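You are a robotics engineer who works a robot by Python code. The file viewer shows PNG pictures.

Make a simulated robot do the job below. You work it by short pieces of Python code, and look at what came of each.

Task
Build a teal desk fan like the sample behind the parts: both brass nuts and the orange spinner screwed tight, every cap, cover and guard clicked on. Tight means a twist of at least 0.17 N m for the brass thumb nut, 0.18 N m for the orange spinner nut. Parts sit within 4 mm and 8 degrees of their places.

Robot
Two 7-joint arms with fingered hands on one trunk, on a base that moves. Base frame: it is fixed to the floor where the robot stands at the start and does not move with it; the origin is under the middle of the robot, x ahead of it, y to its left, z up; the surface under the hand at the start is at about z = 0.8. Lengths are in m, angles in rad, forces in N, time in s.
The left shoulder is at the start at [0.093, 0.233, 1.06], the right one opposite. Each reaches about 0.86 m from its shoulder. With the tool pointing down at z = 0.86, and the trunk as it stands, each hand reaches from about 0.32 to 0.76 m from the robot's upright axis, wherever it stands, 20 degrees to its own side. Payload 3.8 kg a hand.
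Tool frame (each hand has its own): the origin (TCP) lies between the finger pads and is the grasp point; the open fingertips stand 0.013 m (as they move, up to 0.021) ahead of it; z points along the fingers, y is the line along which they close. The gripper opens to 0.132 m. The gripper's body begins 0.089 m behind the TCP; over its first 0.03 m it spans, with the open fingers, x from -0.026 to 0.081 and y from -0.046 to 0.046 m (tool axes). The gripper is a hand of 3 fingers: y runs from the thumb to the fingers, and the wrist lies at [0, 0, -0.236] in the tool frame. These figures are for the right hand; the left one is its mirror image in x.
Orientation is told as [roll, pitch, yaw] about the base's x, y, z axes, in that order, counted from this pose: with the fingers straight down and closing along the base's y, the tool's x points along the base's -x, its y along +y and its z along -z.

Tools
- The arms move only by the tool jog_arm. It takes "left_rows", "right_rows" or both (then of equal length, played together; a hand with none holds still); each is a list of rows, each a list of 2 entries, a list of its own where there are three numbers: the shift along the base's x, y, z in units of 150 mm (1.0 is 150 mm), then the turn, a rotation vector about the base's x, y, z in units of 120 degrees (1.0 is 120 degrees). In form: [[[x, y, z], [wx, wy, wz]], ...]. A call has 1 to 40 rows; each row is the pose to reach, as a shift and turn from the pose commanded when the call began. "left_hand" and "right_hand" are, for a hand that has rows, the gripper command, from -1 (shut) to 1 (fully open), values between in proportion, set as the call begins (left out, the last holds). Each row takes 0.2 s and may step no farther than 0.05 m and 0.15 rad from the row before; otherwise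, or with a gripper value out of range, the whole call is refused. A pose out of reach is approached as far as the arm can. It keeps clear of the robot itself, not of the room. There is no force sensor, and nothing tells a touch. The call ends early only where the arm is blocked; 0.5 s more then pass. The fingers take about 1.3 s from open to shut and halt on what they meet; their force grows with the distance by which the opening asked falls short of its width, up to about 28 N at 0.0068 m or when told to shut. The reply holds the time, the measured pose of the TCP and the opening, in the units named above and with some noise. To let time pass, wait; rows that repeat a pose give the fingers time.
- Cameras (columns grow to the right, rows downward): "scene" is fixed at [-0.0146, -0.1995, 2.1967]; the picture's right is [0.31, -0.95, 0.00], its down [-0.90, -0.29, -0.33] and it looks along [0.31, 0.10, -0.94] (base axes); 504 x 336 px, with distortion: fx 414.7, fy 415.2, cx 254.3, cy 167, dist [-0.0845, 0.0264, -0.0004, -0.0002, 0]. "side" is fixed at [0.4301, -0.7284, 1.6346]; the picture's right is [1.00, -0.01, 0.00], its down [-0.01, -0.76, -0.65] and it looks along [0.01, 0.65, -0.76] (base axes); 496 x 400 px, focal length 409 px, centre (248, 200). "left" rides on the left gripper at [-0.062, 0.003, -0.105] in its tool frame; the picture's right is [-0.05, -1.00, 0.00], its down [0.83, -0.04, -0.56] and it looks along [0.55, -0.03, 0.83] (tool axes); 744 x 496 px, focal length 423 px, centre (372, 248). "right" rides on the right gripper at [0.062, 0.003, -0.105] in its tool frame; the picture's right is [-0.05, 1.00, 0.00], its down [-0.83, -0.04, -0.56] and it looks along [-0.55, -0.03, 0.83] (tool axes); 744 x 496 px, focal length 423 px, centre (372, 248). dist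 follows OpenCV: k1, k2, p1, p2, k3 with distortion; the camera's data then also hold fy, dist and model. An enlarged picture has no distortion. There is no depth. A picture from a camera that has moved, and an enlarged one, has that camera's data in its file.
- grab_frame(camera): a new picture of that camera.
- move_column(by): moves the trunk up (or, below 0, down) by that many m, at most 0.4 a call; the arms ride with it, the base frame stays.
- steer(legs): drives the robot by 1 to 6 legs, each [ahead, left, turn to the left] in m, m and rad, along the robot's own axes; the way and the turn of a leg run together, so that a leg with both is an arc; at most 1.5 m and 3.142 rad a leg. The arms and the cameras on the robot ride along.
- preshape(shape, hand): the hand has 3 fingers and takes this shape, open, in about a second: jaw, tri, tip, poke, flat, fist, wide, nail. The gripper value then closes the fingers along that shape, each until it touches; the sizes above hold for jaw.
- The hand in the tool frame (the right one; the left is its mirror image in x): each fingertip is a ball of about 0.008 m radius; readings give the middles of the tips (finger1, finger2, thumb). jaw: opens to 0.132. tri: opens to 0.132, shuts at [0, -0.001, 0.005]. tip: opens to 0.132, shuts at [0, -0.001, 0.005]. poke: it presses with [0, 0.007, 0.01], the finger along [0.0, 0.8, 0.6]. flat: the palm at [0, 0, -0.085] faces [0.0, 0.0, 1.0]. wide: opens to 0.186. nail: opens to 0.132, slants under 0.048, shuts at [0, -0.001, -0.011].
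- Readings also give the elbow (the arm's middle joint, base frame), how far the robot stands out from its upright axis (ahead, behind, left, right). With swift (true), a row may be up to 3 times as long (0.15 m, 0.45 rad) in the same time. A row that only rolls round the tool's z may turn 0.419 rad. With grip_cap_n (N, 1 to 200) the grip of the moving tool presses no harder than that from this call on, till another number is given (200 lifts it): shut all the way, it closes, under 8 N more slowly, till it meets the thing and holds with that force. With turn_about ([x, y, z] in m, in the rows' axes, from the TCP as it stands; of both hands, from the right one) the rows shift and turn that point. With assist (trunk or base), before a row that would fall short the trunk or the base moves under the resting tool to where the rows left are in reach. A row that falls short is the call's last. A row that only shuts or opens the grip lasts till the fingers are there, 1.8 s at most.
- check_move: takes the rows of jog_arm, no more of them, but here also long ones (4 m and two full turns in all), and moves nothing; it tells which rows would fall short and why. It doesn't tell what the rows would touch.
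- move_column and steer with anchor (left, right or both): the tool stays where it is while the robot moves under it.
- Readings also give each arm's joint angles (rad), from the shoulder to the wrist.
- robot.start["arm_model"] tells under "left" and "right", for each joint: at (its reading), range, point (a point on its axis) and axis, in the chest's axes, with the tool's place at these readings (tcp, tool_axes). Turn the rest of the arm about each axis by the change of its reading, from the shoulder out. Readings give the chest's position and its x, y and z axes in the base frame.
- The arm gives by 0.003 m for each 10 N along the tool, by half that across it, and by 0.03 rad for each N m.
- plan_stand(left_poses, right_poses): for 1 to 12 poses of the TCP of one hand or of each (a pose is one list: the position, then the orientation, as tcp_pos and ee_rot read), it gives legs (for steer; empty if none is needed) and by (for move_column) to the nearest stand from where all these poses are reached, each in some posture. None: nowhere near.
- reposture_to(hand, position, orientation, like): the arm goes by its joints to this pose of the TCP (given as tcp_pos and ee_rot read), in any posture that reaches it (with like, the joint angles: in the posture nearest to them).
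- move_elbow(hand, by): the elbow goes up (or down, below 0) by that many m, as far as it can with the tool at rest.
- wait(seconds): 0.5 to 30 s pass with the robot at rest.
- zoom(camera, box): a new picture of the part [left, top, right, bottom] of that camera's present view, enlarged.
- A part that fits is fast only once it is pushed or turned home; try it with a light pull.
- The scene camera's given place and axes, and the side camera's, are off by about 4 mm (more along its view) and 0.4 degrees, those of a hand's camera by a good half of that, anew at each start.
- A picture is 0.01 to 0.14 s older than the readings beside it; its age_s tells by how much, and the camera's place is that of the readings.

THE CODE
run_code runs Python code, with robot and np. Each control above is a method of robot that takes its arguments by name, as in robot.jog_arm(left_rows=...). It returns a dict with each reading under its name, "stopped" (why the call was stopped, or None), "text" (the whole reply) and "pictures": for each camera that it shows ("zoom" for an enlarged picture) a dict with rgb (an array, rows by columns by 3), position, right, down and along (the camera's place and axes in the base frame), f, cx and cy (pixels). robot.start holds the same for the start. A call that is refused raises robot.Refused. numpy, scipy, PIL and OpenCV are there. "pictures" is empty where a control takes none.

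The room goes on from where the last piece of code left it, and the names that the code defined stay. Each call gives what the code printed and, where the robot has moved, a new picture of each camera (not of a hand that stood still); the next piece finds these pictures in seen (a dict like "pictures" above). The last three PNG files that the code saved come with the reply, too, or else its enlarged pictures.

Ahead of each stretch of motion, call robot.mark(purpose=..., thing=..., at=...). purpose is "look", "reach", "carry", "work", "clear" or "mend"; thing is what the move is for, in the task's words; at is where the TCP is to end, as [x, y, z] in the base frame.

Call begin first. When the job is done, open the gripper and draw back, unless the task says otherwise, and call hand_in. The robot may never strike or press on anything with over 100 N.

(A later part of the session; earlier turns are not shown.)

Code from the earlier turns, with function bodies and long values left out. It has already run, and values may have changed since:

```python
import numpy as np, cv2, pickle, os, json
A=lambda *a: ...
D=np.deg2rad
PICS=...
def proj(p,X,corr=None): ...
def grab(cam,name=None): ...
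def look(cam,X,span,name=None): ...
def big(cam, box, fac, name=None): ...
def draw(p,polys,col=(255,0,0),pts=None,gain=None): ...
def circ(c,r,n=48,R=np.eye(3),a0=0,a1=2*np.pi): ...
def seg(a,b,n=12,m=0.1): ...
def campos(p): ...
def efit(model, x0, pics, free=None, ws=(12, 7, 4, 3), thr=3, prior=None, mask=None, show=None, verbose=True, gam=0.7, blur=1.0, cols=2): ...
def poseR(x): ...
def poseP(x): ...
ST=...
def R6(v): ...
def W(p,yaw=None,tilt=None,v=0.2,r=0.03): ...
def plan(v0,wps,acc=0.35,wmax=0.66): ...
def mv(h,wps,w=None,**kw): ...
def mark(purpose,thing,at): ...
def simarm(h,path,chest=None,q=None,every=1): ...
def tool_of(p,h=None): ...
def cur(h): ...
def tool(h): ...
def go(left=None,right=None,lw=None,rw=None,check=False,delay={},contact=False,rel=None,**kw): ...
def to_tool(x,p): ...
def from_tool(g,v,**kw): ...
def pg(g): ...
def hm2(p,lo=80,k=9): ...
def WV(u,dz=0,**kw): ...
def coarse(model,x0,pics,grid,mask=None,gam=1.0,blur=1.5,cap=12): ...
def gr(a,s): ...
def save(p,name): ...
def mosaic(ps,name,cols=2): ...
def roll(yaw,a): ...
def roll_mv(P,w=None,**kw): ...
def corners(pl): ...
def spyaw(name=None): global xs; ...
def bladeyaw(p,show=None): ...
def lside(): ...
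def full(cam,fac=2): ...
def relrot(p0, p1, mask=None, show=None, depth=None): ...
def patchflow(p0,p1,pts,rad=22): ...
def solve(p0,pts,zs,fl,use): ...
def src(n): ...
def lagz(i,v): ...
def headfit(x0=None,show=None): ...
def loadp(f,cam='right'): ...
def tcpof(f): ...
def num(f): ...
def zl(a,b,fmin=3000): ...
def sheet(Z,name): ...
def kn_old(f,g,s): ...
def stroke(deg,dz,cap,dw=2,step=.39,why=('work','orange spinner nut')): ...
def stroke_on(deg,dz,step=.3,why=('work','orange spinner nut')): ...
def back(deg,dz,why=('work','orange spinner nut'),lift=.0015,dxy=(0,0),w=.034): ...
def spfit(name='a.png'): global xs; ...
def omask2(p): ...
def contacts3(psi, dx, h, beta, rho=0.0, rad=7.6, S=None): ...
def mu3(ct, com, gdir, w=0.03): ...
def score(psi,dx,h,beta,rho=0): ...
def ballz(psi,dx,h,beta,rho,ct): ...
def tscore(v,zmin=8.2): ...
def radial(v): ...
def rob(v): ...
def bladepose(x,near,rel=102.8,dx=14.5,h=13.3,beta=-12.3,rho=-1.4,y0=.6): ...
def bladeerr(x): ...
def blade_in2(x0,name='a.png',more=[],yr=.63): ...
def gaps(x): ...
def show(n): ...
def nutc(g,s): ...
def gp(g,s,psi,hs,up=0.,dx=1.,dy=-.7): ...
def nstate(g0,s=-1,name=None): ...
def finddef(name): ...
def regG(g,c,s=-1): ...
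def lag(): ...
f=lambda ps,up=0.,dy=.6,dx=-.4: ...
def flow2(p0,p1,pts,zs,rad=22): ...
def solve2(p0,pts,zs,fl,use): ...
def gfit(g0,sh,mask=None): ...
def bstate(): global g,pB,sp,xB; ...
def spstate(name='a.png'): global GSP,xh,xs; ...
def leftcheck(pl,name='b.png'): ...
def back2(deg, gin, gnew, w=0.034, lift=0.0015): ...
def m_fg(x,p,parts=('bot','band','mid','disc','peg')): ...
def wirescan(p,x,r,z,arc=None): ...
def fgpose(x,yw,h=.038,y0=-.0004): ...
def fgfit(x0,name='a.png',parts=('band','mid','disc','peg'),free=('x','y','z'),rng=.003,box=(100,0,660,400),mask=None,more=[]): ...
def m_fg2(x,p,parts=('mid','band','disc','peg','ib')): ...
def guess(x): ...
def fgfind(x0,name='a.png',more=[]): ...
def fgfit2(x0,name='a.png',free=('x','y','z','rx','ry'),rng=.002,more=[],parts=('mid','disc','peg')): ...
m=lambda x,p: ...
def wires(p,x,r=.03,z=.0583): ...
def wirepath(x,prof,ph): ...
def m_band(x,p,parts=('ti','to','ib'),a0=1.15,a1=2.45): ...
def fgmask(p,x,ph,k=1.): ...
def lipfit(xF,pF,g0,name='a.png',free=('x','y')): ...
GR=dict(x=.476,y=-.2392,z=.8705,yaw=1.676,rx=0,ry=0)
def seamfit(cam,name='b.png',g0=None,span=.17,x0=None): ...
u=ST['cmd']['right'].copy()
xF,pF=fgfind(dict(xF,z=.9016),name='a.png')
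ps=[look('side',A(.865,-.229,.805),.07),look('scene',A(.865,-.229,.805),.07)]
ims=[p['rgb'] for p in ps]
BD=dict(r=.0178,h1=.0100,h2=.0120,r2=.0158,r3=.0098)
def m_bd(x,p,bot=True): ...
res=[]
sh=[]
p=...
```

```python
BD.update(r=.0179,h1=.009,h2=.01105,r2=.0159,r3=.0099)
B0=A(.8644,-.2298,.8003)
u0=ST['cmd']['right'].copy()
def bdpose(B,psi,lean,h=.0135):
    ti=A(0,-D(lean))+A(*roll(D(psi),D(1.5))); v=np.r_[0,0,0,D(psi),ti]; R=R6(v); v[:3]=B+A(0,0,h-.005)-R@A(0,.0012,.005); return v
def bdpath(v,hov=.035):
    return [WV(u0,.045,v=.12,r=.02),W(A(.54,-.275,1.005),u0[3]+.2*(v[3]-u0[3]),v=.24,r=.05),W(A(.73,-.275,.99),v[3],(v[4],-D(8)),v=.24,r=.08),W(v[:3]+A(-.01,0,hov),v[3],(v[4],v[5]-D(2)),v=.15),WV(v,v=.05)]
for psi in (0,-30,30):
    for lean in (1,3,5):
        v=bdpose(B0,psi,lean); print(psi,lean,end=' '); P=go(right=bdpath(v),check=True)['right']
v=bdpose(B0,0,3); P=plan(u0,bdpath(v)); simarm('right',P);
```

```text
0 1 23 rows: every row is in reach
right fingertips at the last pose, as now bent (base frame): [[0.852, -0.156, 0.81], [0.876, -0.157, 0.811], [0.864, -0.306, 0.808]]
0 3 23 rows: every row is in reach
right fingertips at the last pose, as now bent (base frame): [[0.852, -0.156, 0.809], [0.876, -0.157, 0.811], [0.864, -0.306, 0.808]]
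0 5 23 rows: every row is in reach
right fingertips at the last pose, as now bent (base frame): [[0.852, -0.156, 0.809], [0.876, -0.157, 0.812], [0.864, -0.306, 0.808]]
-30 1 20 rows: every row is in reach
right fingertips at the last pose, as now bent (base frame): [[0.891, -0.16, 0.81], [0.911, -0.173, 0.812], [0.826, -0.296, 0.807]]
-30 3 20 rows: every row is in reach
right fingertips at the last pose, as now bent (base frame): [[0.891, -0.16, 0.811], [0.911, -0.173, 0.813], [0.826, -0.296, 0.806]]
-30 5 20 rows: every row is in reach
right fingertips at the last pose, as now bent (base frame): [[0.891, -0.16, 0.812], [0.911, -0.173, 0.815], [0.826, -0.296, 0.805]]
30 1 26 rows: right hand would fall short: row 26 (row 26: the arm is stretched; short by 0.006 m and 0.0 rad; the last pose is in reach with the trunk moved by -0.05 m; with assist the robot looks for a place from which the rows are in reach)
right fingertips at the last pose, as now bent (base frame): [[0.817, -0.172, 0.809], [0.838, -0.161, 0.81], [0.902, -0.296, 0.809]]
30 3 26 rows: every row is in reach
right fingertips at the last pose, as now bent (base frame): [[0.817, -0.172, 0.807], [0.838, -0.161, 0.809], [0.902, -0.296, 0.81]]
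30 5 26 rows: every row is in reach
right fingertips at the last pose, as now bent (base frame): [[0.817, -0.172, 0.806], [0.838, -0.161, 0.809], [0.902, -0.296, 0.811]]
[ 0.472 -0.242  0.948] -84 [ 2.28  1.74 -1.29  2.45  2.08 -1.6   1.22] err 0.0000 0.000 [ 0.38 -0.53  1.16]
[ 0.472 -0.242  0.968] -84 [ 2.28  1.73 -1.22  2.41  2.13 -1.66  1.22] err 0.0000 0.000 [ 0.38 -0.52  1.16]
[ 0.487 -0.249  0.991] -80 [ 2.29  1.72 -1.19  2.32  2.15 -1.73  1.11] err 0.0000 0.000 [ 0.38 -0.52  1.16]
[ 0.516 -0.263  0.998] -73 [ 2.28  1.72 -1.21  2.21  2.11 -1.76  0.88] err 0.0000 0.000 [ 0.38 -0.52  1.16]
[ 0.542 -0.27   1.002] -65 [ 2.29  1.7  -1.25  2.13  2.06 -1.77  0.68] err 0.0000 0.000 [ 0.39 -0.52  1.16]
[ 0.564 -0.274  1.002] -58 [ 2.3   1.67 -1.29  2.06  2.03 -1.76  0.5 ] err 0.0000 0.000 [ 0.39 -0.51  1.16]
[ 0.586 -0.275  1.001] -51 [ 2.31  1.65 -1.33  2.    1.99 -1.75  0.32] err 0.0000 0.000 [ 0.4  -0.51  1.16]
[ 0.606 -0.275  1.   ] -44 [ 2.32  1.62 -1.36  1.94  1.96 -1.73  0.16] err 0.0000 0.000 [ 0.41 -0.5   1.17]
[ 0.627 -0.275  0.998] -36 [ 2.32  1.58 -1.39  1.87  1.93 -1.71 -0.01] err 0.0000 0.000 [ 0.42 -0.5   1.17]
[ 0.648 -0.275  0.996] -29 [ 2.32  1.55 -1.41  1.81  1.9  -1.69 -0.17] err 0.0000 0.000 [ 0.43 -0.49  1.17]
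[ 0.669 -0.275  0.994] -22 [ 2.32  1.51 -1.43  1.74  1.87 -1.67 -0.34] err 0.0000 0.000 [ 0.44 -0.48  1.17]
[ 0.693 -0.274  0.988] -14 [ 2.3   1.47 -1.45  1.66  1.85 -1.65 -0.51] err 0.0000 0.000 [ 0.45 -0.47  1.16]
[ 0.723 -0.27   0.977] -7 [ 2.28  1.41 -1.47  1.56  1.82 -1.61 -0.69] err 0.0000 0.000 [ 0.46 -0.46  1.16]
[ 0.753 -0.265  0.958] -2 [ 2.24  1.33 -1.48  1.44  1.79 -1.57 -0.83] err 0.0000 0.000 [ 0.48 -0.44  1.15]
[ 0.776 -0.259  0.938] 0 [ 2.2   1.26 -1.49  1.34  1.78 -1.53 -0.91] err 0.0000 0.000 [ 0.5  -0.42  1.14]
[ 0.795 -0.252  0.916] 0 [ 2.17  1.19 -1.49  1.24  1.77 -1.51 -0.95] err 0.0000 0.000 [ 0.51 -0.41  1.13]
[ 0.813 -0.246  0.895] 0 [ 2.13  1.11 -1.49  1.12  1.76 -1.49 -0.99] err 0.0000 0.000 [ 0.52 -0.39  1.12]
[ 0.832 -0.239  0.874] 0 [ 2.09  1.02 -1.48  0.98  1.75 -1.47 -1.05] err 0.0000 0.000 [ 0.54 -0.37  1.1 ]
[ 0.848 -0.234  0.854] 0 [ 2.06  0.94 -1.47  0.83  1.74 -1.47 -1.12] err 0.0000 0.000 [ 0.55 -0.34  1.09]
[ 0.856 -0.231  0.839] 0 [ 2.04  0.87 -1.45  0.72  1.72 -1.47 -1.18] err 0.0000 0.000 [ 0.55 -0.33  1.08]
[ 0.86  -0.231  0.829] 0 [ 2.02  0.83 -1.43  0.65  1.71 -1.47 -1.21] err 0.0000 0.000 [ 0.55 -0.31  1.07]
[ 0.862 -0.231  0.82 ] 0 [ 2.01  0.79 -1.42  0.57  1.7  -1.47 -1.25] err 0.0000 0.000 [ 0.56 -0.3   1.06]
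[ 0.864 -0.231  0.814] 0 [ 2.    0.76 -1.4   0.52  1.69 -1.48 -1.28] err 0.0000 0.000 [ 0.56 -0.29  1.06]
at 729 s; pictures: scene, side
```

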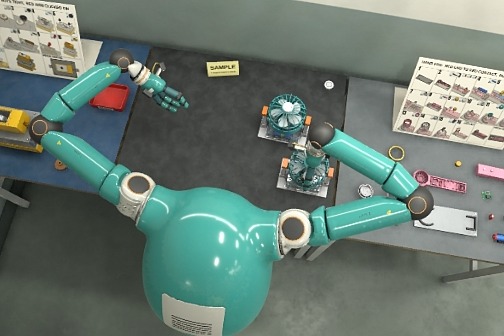

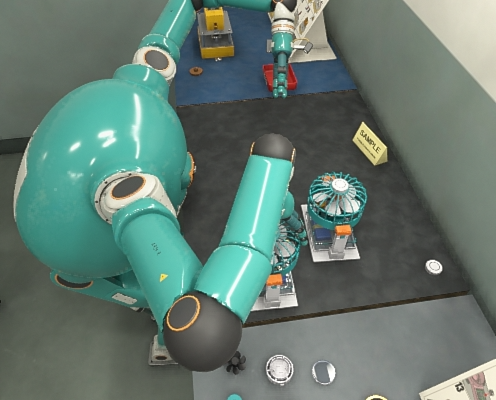

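```python
p=look('side',A(.9,-.23,.85),.35); q=look('scene',A(.9,-.23,.85),.4)
L=[seg(A(x,-.35,.8003),A(x,-.05,.8003),8) for x in (.90,.92,.94,.96)]
mosaic([draw(p,L,(255,0,0),gain=.6),draw(q,L,(255,0,0),gain=.6)],'a.png')
```

```text
at 729 s; pictures: a.png
```

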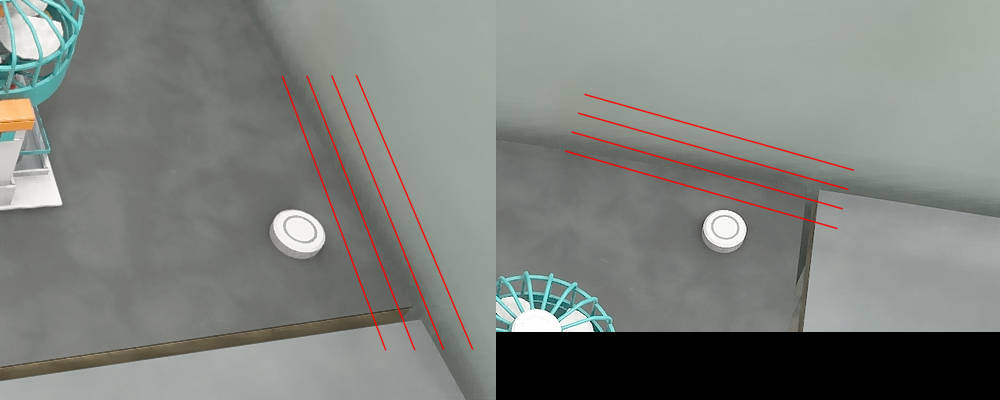

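```python
vB=bdpose(B0,-3,2.6,h=.0131)
wps=[W(u0[:3]+A(.002,0,.012),v=.08,r=.004),W(u0[:3]+A(.002,0,.066),v=.14,r=.012),W(A(.55,-.275,1.012),u0[3]+.25*(vB[3]-u0[3]),(0,-D(2)),v=.24,r=.05),W(A(.73,-.275,.998),vB[3]-.1,(vB[4],-D(7)),v=.24,r=.07),W(A(.825,-.240,.875),vB[3],(vB[4],-D(5.5)),v=.2)]
P=go(right=wps,check=True)['right']
mark('reach','white badge',vB)
mv('right',wps)
print(ST['r']['right_elbow'],ST['r']['chest position'])
p=look('right',B0+A(0,0,.006),.06); sh=[]
x=coarse(m_bd,dict(x=B0[0],y=B0[1],z=B0[2]),[p],dict(x=gr(.005,.0003),y=gr(.005,.0003)),None,gam=1.,blur=3)
xB=efit(m_bd,x,[p],free=['x','y'],ws=(10,6,4),thr=1); xB2=efit(m_bd,xB,[p],free=['x','y','z'],ws=(6,4),thr=1,show='a.png')
```

```text
18 rows: every row is in reach
right fingertips at the last pose, as now bent (base frame): [[0.817, -0.164, 0.87], [0.841, -0.167, 0.874], [0.821, -0.315, 0.869]]
t 732.9 right p [ 0.8255 -0.2404  0.8754] yaw -3.03 tilt [ 1.53 -5.45] | meas-cmd mm [ 0.8 -0.6  0.7] deg [-0.06  0.05  0.09] | w 0.1316 tips [[0.0122, 0.074, 0.0048], [-0.0122, 0.0739, 0.0045], [0.0005, -0.0746, 0.0039]] q [2.08, 1.047, -1.45, 1.026, 1.728, -1.487, -0.977]
[0.536, -0.3758, 1.1054] [0.1666, -0.0245, 1.0475]
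{'x': 0.86421, 'y': -0.22965, 'z': 0.8003} med res 0.52 px, inl 0.97 n 159 sd [0.01 0.02]
{'x': 0.86456, 'y': -0.22963, 'z': 0.7997} med res 0.25 px, inl 0.99 n 158 sd [0.07 0.01 0.11]
at 733 s; pictures: scene, right, side, a.png
```

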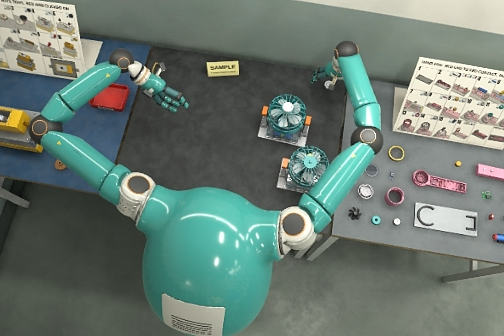

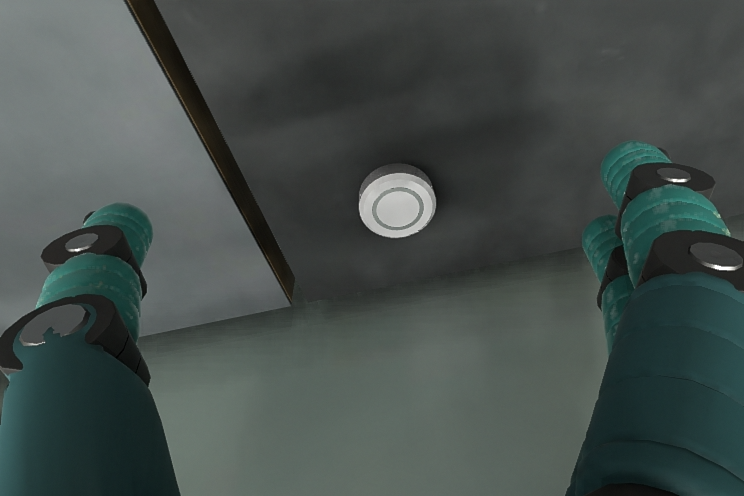

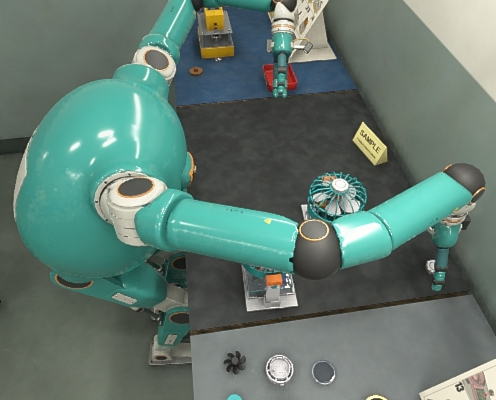

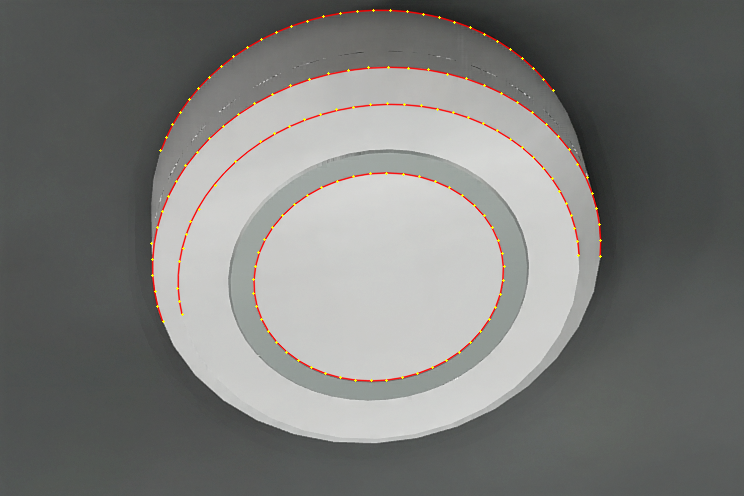

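```python
B0=A(.8643,-.2297,.8003); vB=bdpose(B0,-3,2.6,h=.0128); vB[:3]+=A(-.0005,.0003,0)
wps=[W(vB[:3]+A(-.002,0,.018),vB[3],(vB[4],vB[5]-D(.5)),v=.12,r=.012),WV(vB,v=.035)]
mv('right',wps,.050,contact=True)
def tipsb(h='right'):
    tp,R=tool(h); return np.array([tp+R@np.array(t) for t in ST['r'][h+'_fingertips']])
print(tipsb().round(4),ST['r']['right_elbow'])
p=big('right',[230,150,520,400],3); sh=[]
x=coarse(m_bd,dict(x=B0[0],y=B0[1],z=B0[2]),[p],dict(x=gr(.003,.0003),y=gr(.003,.0003)),hm2,gam=1.,blur=3)
xB=efit(m_bd,x,[p],free=['x','y','z'],ws=(10,6,4),thr=1,mask=hm2,show='a.png'); pg(to_tool(xB,p))
```

```text
t 734.7 right p [ 0.8619 -0.2308  0.8146] yaw -3.12 tilt [ 1.2 -3. ] | meas-cmd mm [-1.6 -0.   1.6] deg [-0.12 -0.29 -0.32] | w 0.0569 tips [[0.0125, 0.0332, 0.0052], [-0.0123, 0.0323, 0.0047], [-0.0004, -0.0419, 0.0044]] q [2.005, 0.764, -1.435, 0.52, 1.714, -1.475, -1.22]
[[ 0.8515 -0.1968  0.8096]
 [ 0.8762 -0.1991  0.8113]
 [ 0.8603 -0.2725  0.8092]] [0.5565, -0.2956, 1.058]
{'x': 0.86343, 'y': -0.2288, 'z': 0.79928} med res 0.18 px, inl 0.99 n 161 sd [0.05 0.01 0.09]
in hand mm [-0.61  1.68 15.44] axis tilt deg [-2.93  1.36] x-axis [-0.9972  0.0537  0.0523]
at 735 s; pictures: scene, right, side, a.png
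```

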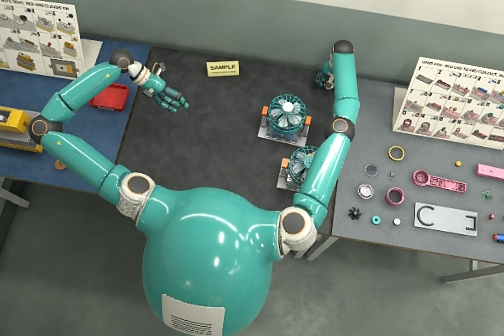

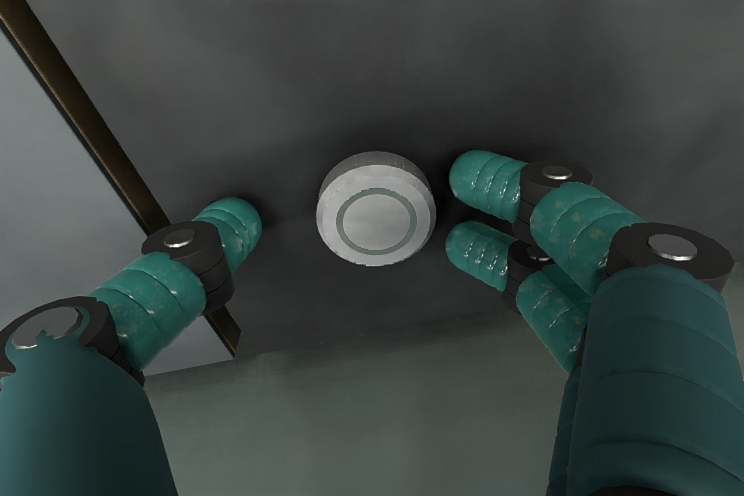

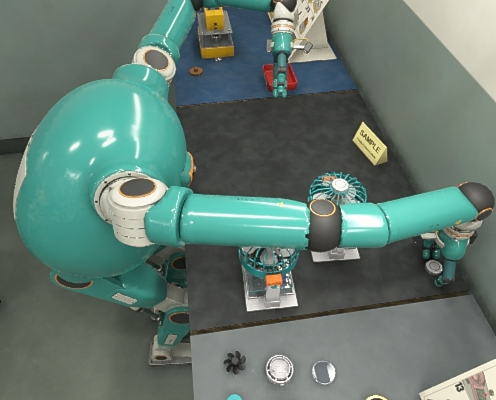

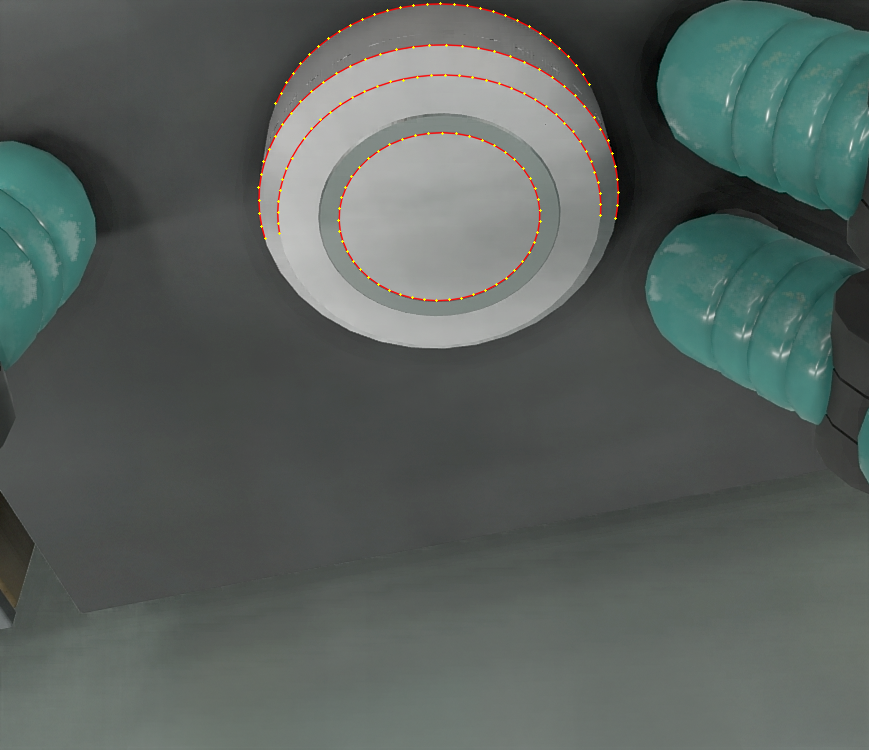

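```python
n=0
v=bdpose(A(.8640,-.2292,.8003),-3,2.0,h=.0136); v[:3]+=A(-.0002,.0003,0); print(v-vB)
mv('right',np.array([v,v]),contact=True)
print(tipsb().round(4))
```

```text
[0.0001 0.0005 0.0008 0.     0.     0.0105]
t 735.7 right p [ 0.8621 -0.2282  0.8149] yaw -2.89 tilt [ 1.26 -2.26] | meas-cmd mm [-1.5  2.1  1.1] deg [ 0.11 -0.24 -0.18] | w 0.0513 tips [[0.0122, 0.0344, 0.0049], [-0.0112, 0.0339, 0.005], [0.0001, -0.0358, 0.0045]] q [2.011, 0.737, -1.433, 0.473, 1.717, -1.491, -1.243]
[[ 0.8518 -0.1931  0.8104]
 [ 0.8751 -0.1948  0.8112]
 [ 0.8603 -0.2638  0.8096]]
at 736 s; pictures: scene, right, side
```

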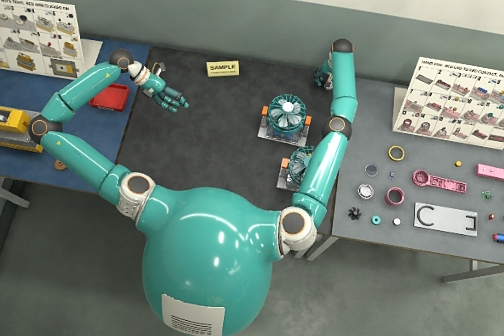

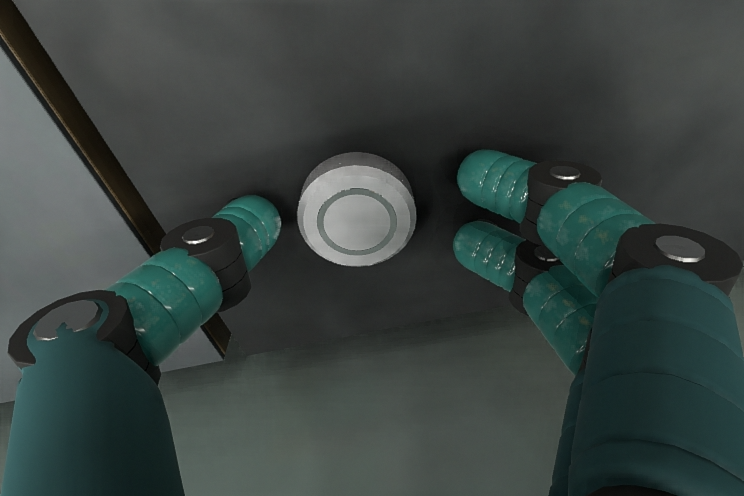

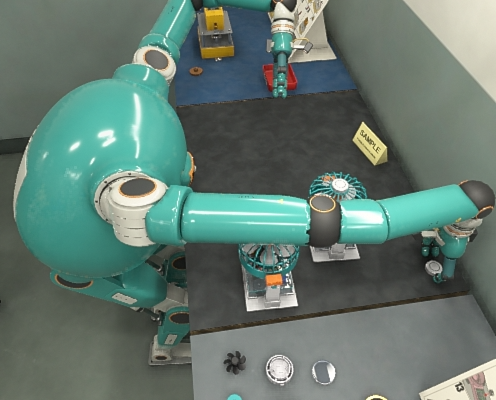

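```python
g1=grab('right'); 
p=big('right',[190,110,560,330],3); sh=[]
x=coarse(m_bd,dict(x=B0[0],y=B0[1],z=B0[2]),[p],dict(x=gr(.005,.0003),y=gr(.006,.0003)),hm2,gam=1.,blur=3)
xB=efit(m_bd,x,[p],free=['x','y','z'],ws=(10,6,4),thr=1,mask=hm2,show='a.png'); pg(to_tool(xB,p)); print(tool_of(p)[0], ST['cmd']['right'])
gl=grab('left'); save(gl['rgb'],'b.png')
q=look('side',A(.86,-.23,.83),.2); q2=look('scene',A(.86,-.23,.9),.3); mosaic([q['rgb'],q2['rgb']],'c.png')
print(ST['r']['text'])
```

```text
{'x': 0.86344, 'y': -0.232, 'z': 0.79872} med res 0.22 px, inl 0.97 n 158 sd [0.05 0.02 0.09]
in hand mm [-0.96 -4.15 16.19] axis tilt deg [-2.19  1.37] x-axis [-0.998   0.05    0.0394]
[ 0.8621 -0.2282  0.8149] [ 0.8636 -0.2302  0.8139 -0.0524  0.0261 -0.0363]
t: 735.7
left_tcp_pos: [0.5245, 0.2217, 0.9807]
left_ee_rot: [-0.751, 0.001, -0.058]
left_width: 0.0444
left_shape: jaw
left_fingertips: [[-0.0123, 0.0297, 0.0048], [0.0125, 0.0299, 0.0056], [-0.0002, -0.0305, 0.0037]]
left_joint angles: [1.635, 1.73, -0.88, 1.943, -0.656, 1.309, -1.1]
left_elbow: [0.2718, 0.5192, 1.1149]
right_tcp_pos: [0.8616, -0.2279, 0.8144]
right_ee_rot: [0.023, -0.038, -0.051]
right_width: 0.0513
right_shape: jaw
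right_fingertips: [[0.0122, 0.0344, 0.0049], [-0.0112, 0.0339, 0.005], [0.0001, -0.0358, 0.0045]]
right_joint angles: [2.011, 0.737, -1.433, 0.473, 1.717, -1.491, -1.243]
right_elbow: [0.557, -0.2868, 1.0573]
right joints allow a turn about the tool's z of: [4.189, -1.745]
trunk travel left (down, up): [-0.347, 0.135]
robot x, y, heading: [0.1202, -0.0292, 0.104]
stands out: [0.754, 0.28, 0.604, 0.361]
chest position: [0.1668, -0.0257, 1.0468]
chest axes: [[0.8681, 0.0883, -0.4885], [-0.1014, 0.9948, -0.0004], [0.486, 0.0499, 0.8725]]
at 736 s; pictures: a.png, b.png, c.png
```

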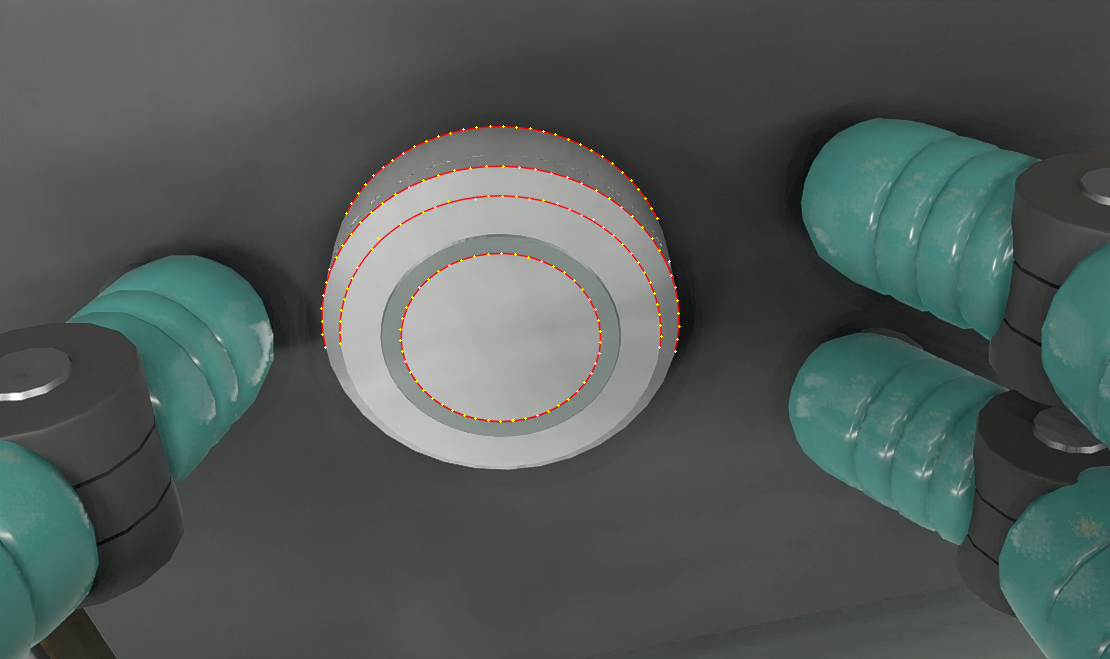

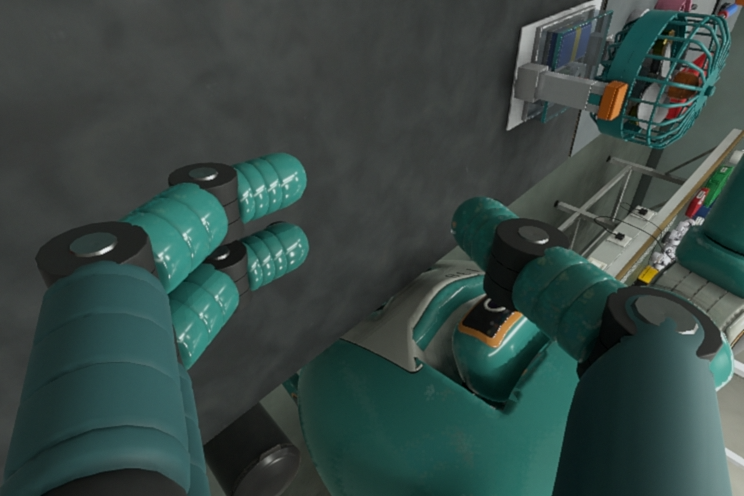

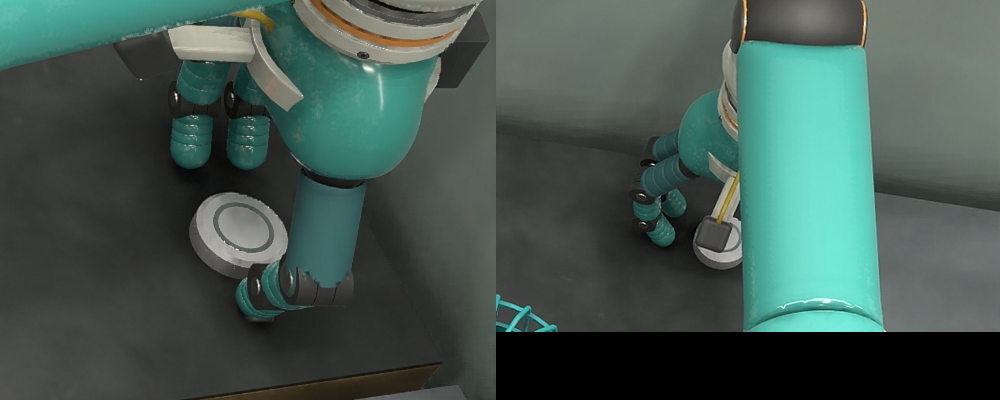

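```python
ps2=[look('side',A(.865,-.229,.805),.07),look('scene',A(.865,-.229,.805),.07)]
for a,b in zip(ps,ps2):
    o=[]
    for p in (a,b):
        x=coarse(m_bd,dict(x=B0[0],y=B0[1],z=B0[2]),[p],dict(x=gr(.006,.0003),y=gr(.006,.0003)),hm2,gam=1.,blur=2)
        x=efit(m_bd,x,[p],free=['x','y'],ws=(6,4),thr=1,mask=hm2,verbose=False); o.append(poseP(x))
    print(np.round(o,4))
q=look('side',A(.89,-.23,.98),.25); q2=look('scene',A(.89,-.23,.98),.3); mosaic([q['rgb'],q2['rgb']],'c.png')
a_,b_=seamfit('left',g0=dict(GR),name=None if 0 else 'b.png',x0=dict(xF)); print(a_)
```

```text
[[ 0.8647 -0.23    0.8003]
 [ 0.8642 -0.2315  0.8003]]
[[ 0.8642 -0.2293  0.8003]
 [ 0.8638 -0.2308  0.8003]]
left band bottom - lip top [-0.61 -1.01 -5.35] ry front 0.16 rear -0.20
{'x': np.float64(0.4764544274430227), 'y': np.float64(-0.2392), 'z': np.float64(0.8737831571869107), 'yaw': 1.676, 'rx': 0, 'ry': np.float64(-0.0034440127536989186)}
at 736 s; pictures: c.png, b.png
```

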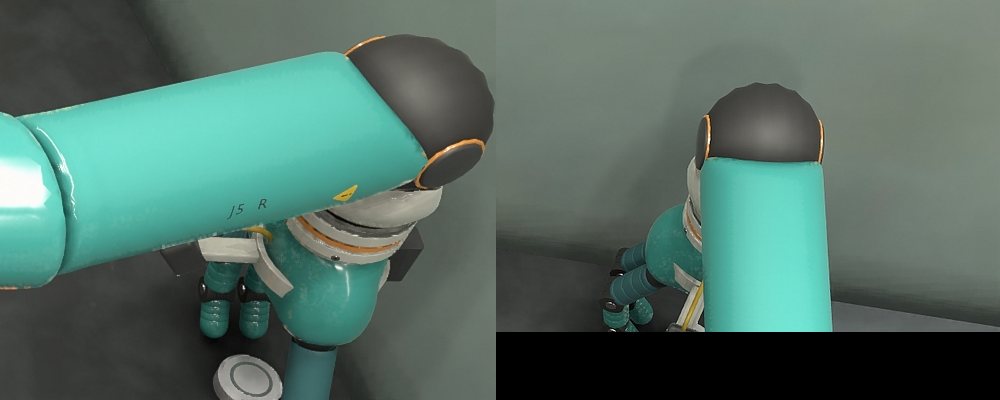

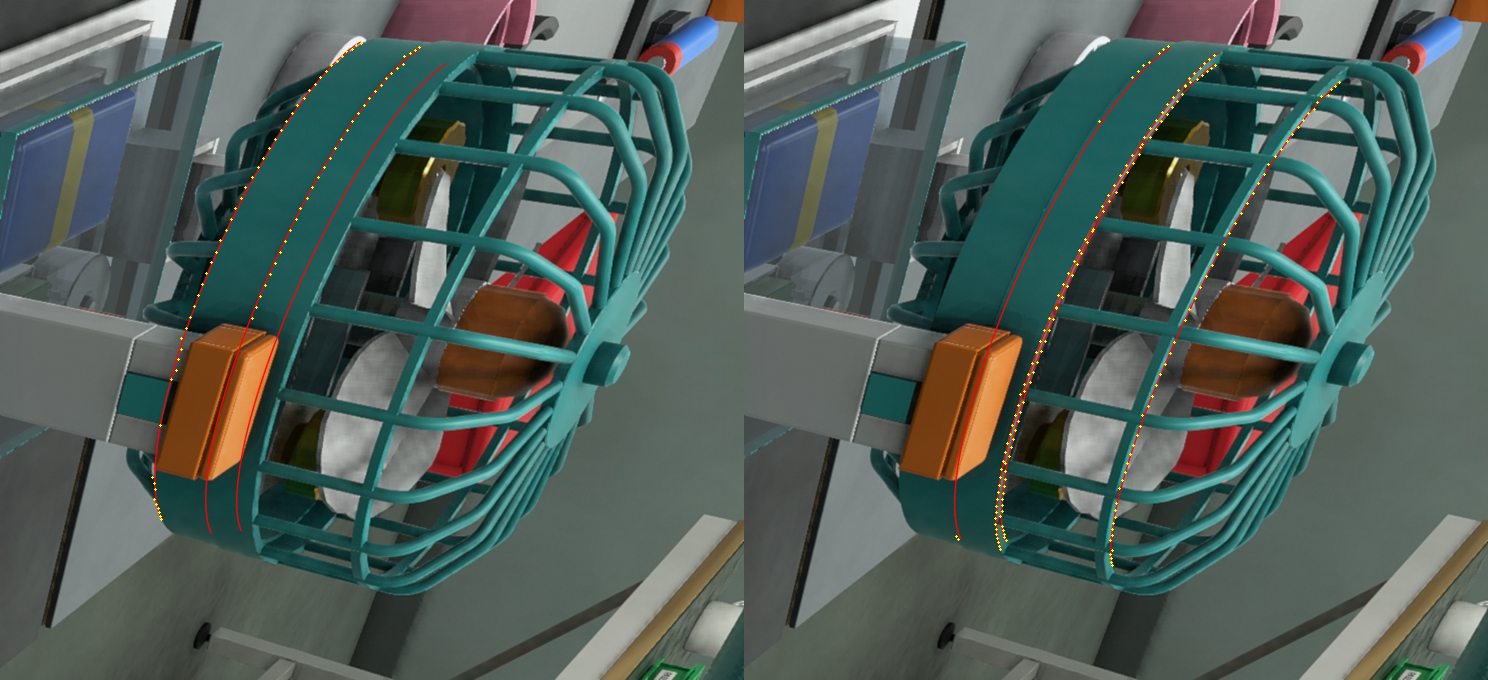

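```python
v=ST['cmd']['right']+A(0,-.002,-.0002,0,0,0)
mv('right',np.array([v,v,v]),0,grip_cap_n=14,contact=True)
def bdfit(x0,name='a.png',free=('x','y','z','rx','ry'),rng=.004,bot=True,more=[]):
    p=big('right',[250,120,500,300],3); sh=[]; m=lambda x,p:m_bd(x,p,bot)
    x=coarse(m,x0,[p],dict(x=gr(rng,.0003),y=gr(rng*1.5,.0003),z=gr(.002,.001)),hm2,gam=1.,blur=2.5)
    x=efit(m,x,[p],free=list(free),ws=(10,6,4,3),thr=1,mask=hm2,show=sh,prior=dict(rx=.1,ry=.1)); pg(to_tool(x,p))
    if name: mosaic(sh+more,name)
    return x,p
xB,pB=bdfit(dict(xB,rx=0,ry=0,yaw=0,y=xB['y']+.002))
```

```text
t 736.8 right p [ 0.8622 -0.2335  0.8155] yaw -3.17 tilt [ 0.87 -2.22] | meas-cmd mm [-1.3 -1.2  1.8] deg [-0.17 -0.63 -0.15] | w 0.0326 tips [[0.0127, 0.0222, 0.0051], [-0.0122, 0.022, 0.005], [0.0002, -0.0293, 0.0051]] q [2.009, 0.738, -1.435, 0.466, 1.712, -1.494, -1.25]
{'x': 0.86293, 'y': -0.23611, 'z': 0.79936, 'rx': -0.0002, 'ry': 0.00274, 'yaw': 0.0} med res 0.21 px, inl 0.99 n 148 sd [0.06 0.04 0.1  3.72 2.47]
in hand mm [-0.23 -2.87 16.1 ] axis tilt deg [-2.33  1.01] x-axis [-0.9976  0.0549  0.0415]
at 737 s; pictures: scene, right, side, a.png
```

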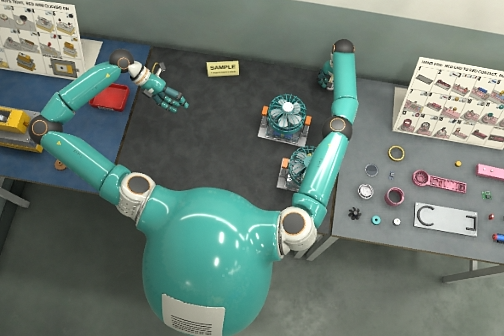

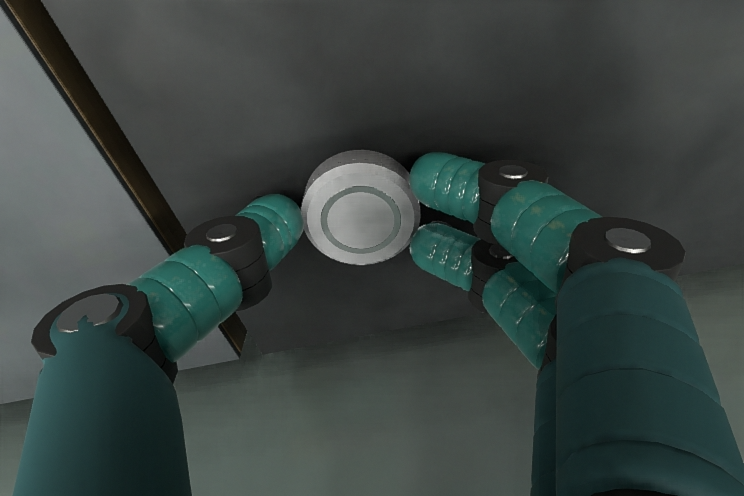

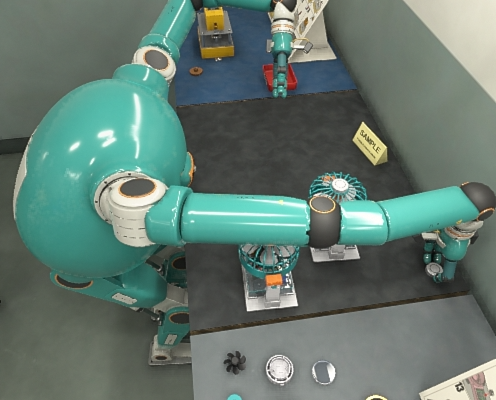

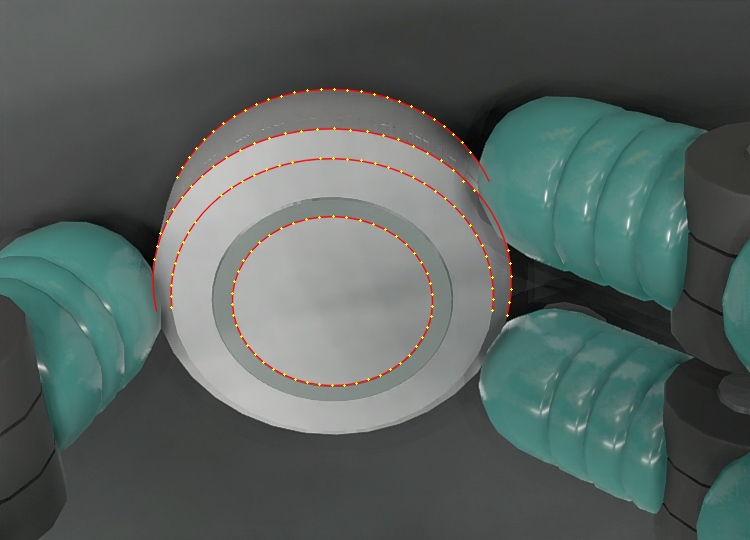

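```python
GB=to_tool(xB,pB)
u=ST['cmd']['right'].copy(); mark('carry','white badge',A(.4757,-.2397,.978))
mv('right',[WV(u,.006,v=.03,r=.003),W(u[:3]+A(-.004,0,.018),v=.06)]); ST['con']['right']=False
xB,pB=bdfit(from_tool(GB,cur('right')),rng=.002)
```

```text
t 738.0 right p [ 0.8596 -0.232   0.8314] yaw -3.03 tilt [ 1.44 -2.13] | meas-cmd mm [ 0.3  0.8 -1. ] deg [-0.12 -0.22 -0.2 ] | w 0.0164 tips [[0.0122, 0.0069, 0.0024], [-0.0127, 0.0061, 0.0022], [-0.0001, -0.0113, 0.0008]] q [2.026, 0.784, -1.424, 0.546, 1.71, -1.513, -1.208]
{'x': 0.86183, 'y': -0.23089, 'z': 0.8118, 'yaw': 0.00262, 'rx': 0.05895, 'ry': -0.04892} med res 0.77 px, inl 0.66 n 44 sd [ 0.19  0.17  0.29 17.21  7.96]
in hand mm [-0.44  0.52 18.89] axis tilt deg [ 0.49 -2.  ] x-axis [-0.9984  0.0563 -0.0105]
at 739 s; pictures: scene, right, side, a.png
```

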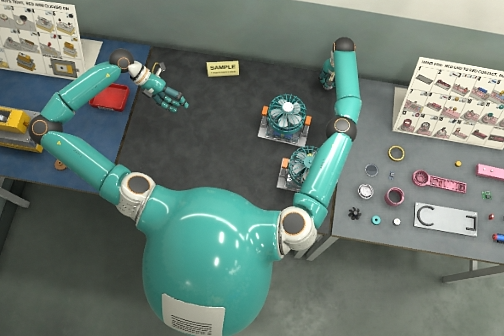

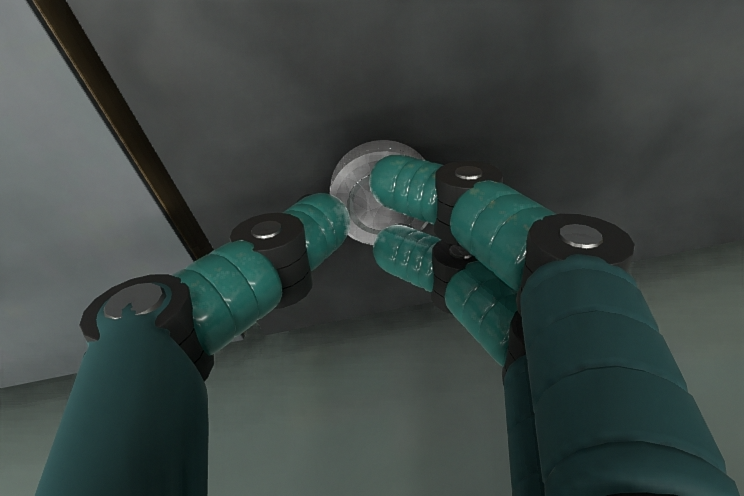

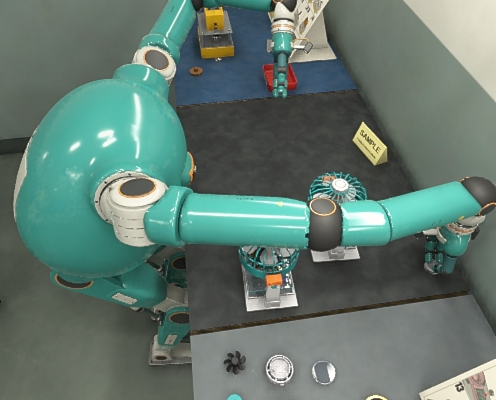

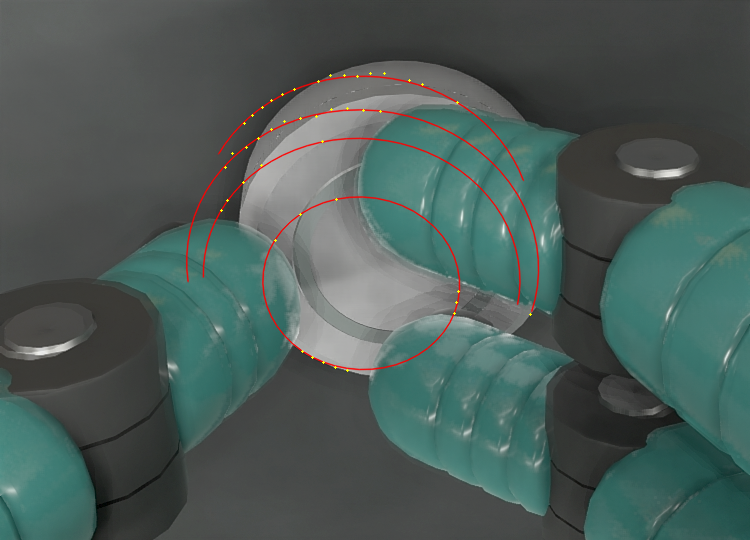

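```python
p=big('right',[250,100,500,300],3); sh=[]
x=coarse(m_bd,dict(x=.863,y=-.232,z=.7993),[p],dict(x=gr(.006,.0003),y=gr(.008,.0003)),hm2,gam=.7,blur=2)
xB=efit(m_bd,x,[p],free=['x','y'],ws=(8,5,4),thr=1,mask=hm2,show=sh); pg(to_tool(dict(xB,rx=0,ry=0,yaw=0),p))
for cam in ('side','scene'):
    q=look(cam,A(.863,-.231,.805),.09)
    x=coarse(m_bd,dict(x=.863,y=-.231,z=.8003),[q],dict(x=gr(.006,.0003),y=gr(.008,.0003)),hm2,gam=1.,blur=2)
    x=efit(m_bd,x,[q],free=['x','y'],ws=(6,4),thr=1,mask=hm2,show=sh)
mosaic(sh,'a.png')
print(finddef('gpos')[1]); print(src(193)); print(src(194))
```

```text
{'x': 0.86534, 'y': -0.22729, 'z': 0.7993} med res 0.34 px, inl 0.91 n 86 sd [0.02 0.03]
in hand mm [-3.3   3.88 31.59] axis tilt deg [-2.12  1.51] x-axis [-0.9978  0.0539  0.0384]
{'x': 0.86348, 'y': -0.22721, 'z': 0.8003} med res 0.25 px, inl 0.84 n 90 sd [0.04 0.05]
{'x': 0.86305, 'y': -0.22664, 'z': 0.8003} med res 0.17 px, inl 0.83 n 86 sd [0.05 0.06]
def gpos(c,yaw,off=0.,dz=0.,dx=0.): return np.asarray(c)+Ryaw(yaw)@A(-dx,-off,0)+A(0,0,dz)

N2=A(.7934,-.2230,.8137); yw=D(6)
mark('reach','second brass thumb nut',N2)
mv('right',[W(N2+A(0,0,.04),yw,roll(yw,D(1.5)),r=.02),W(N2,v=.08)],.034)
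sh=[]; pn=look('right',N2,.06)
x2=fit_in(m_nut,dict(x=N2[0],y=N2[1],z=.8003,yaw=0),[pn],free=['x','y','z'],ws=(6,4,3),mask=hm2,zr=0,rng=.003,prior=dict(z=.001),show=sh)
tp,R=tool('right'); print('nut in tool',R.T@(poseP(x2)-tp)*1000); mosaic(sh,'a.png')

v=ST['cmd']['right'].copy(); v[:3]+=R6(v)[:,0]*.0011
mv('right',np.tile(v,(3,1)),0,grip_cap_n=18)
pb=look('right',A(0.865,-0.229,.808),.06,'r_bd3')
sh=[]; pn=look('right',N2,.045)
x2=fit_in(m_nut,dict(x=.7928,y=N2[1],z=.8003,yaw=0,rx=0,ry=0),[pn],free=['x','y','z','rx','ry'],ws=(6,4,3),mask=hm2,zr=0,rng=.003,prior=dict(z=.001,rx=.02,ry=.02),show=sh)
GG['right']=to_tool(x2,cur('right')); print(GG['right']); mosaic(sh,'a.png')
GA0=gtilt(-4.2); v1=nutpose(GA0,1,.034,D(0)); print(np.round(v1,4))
at 739 s; pictures: a.png
```

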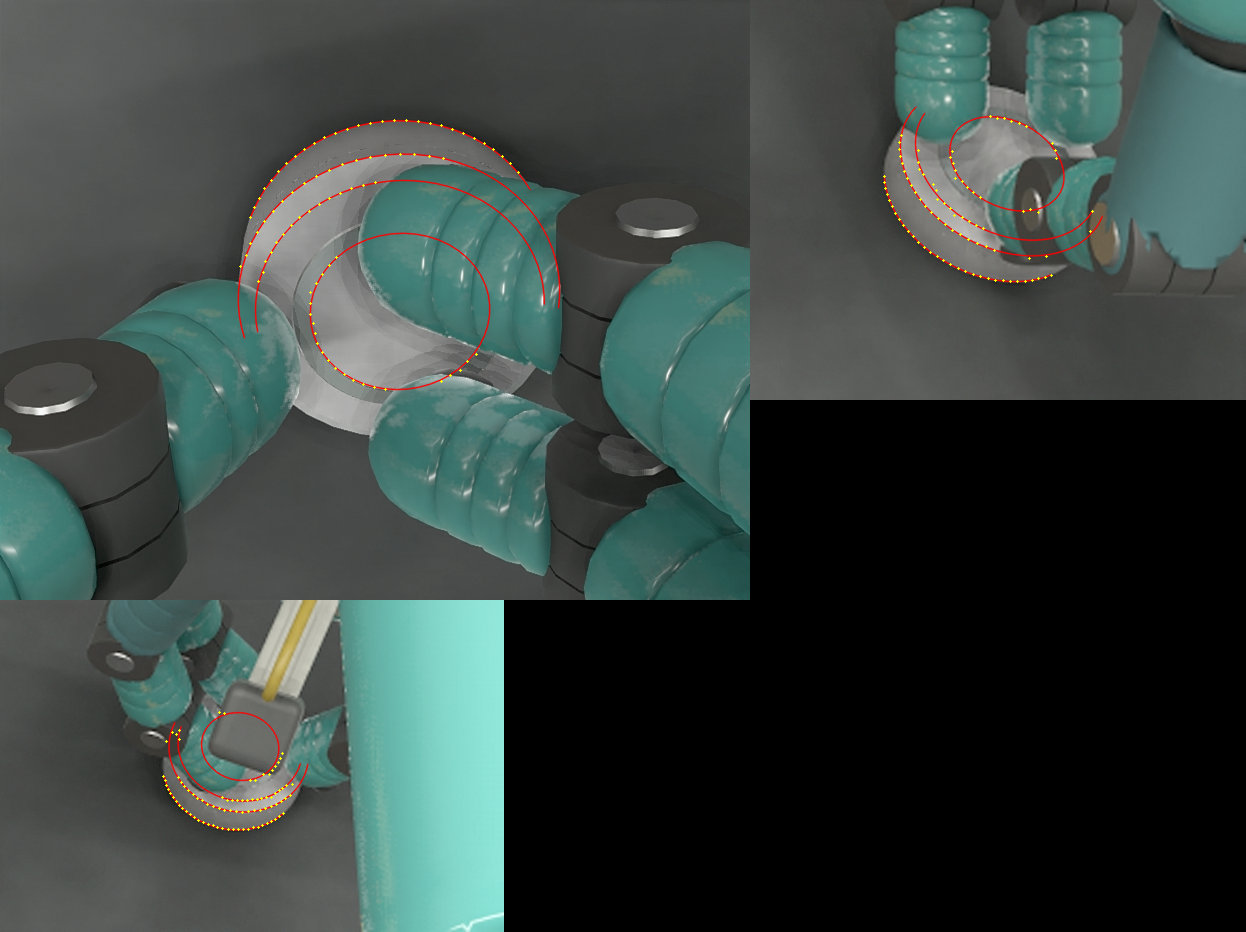

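```python
B0=A(.8635,-.2271,.8003)
ti=A(D(.8),-D(1.6)); v=np.r_[0,0,0,D(-3),ti]; R=R6(v); v[:3]=B0+A(0,0,.0113-.005)-R@A(0,.0012,.005); v[:3]+=A(.0005,0,0); print(v)
u=ST['cmd']['right'].copy(); top=v+A(0,0,.018,0,0,0)
P=np.vstack([u+(top-u)*.4,u+(top-u)*.8,top,plan(top,[WV(v,v=.03)])])
go(right=P,check=True)
mark('mend','white badge',v)
mv('right',P,.044,grip_cap_n=200,contact=True)
print(tipsb().round(4),ST['r']['right_elbow'])
xB,pB=bdfit(dict(x=B0[0],y=B0[1],z=.7998,rx=0,ry=0,yaw=0),free=('x','y','z'))
```

```text
[ 0.8638 -0.2284  0.8116 -0.0524  0.014  -0.0279]
7 rows: every row is in reach
right fingertips at the last pose, as now bent (base frame): [[0.852, -0.218, 0.806], [0.876, -0.221, 0.807], [0.863, -0.242, 0.807]]
t 740.5 right p [ 0.8636 -0.2276  0.8144] yaw -3.10 tilt [ 0.61 -1.55] | meas-cmd mm [-0.2  0.8  2.8] deg [-0.1  -0.19  0.05] | w 0.0436 tips [[0.0117, 0.03, 0.0055], [-0.0127, 0.0301, 0.0048], [-0.0002, -0.0307, 0.0035]] q [2.016, 0.674, -1.419, 0.354, 1.696, -1.517, -1.297]
[[ 0.8536 -0.1969  0.8089]
 [ 0.878  -0.1981  0.8103]
 [ 0.8622 -0.2582  0.8105]] [0.5619, -0.2645, 1.0547]
{'x': 0.86403, 'y': -0.22738, 'z': 0.79934, 'rx': 0.0, 'ry': 0.0, 'yaw': 0.0} med res 0.19 px, inl 0.98 n 155 sd [0.04 0.01 0.09]
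in hand mm [-0.07  0.03 15.05] axis tilt deg [-1.51  0.7 ] x-axis [-0.9982  0.0539  0.027 ]
at 740 s; pictures: scene, right, side, a.png
```

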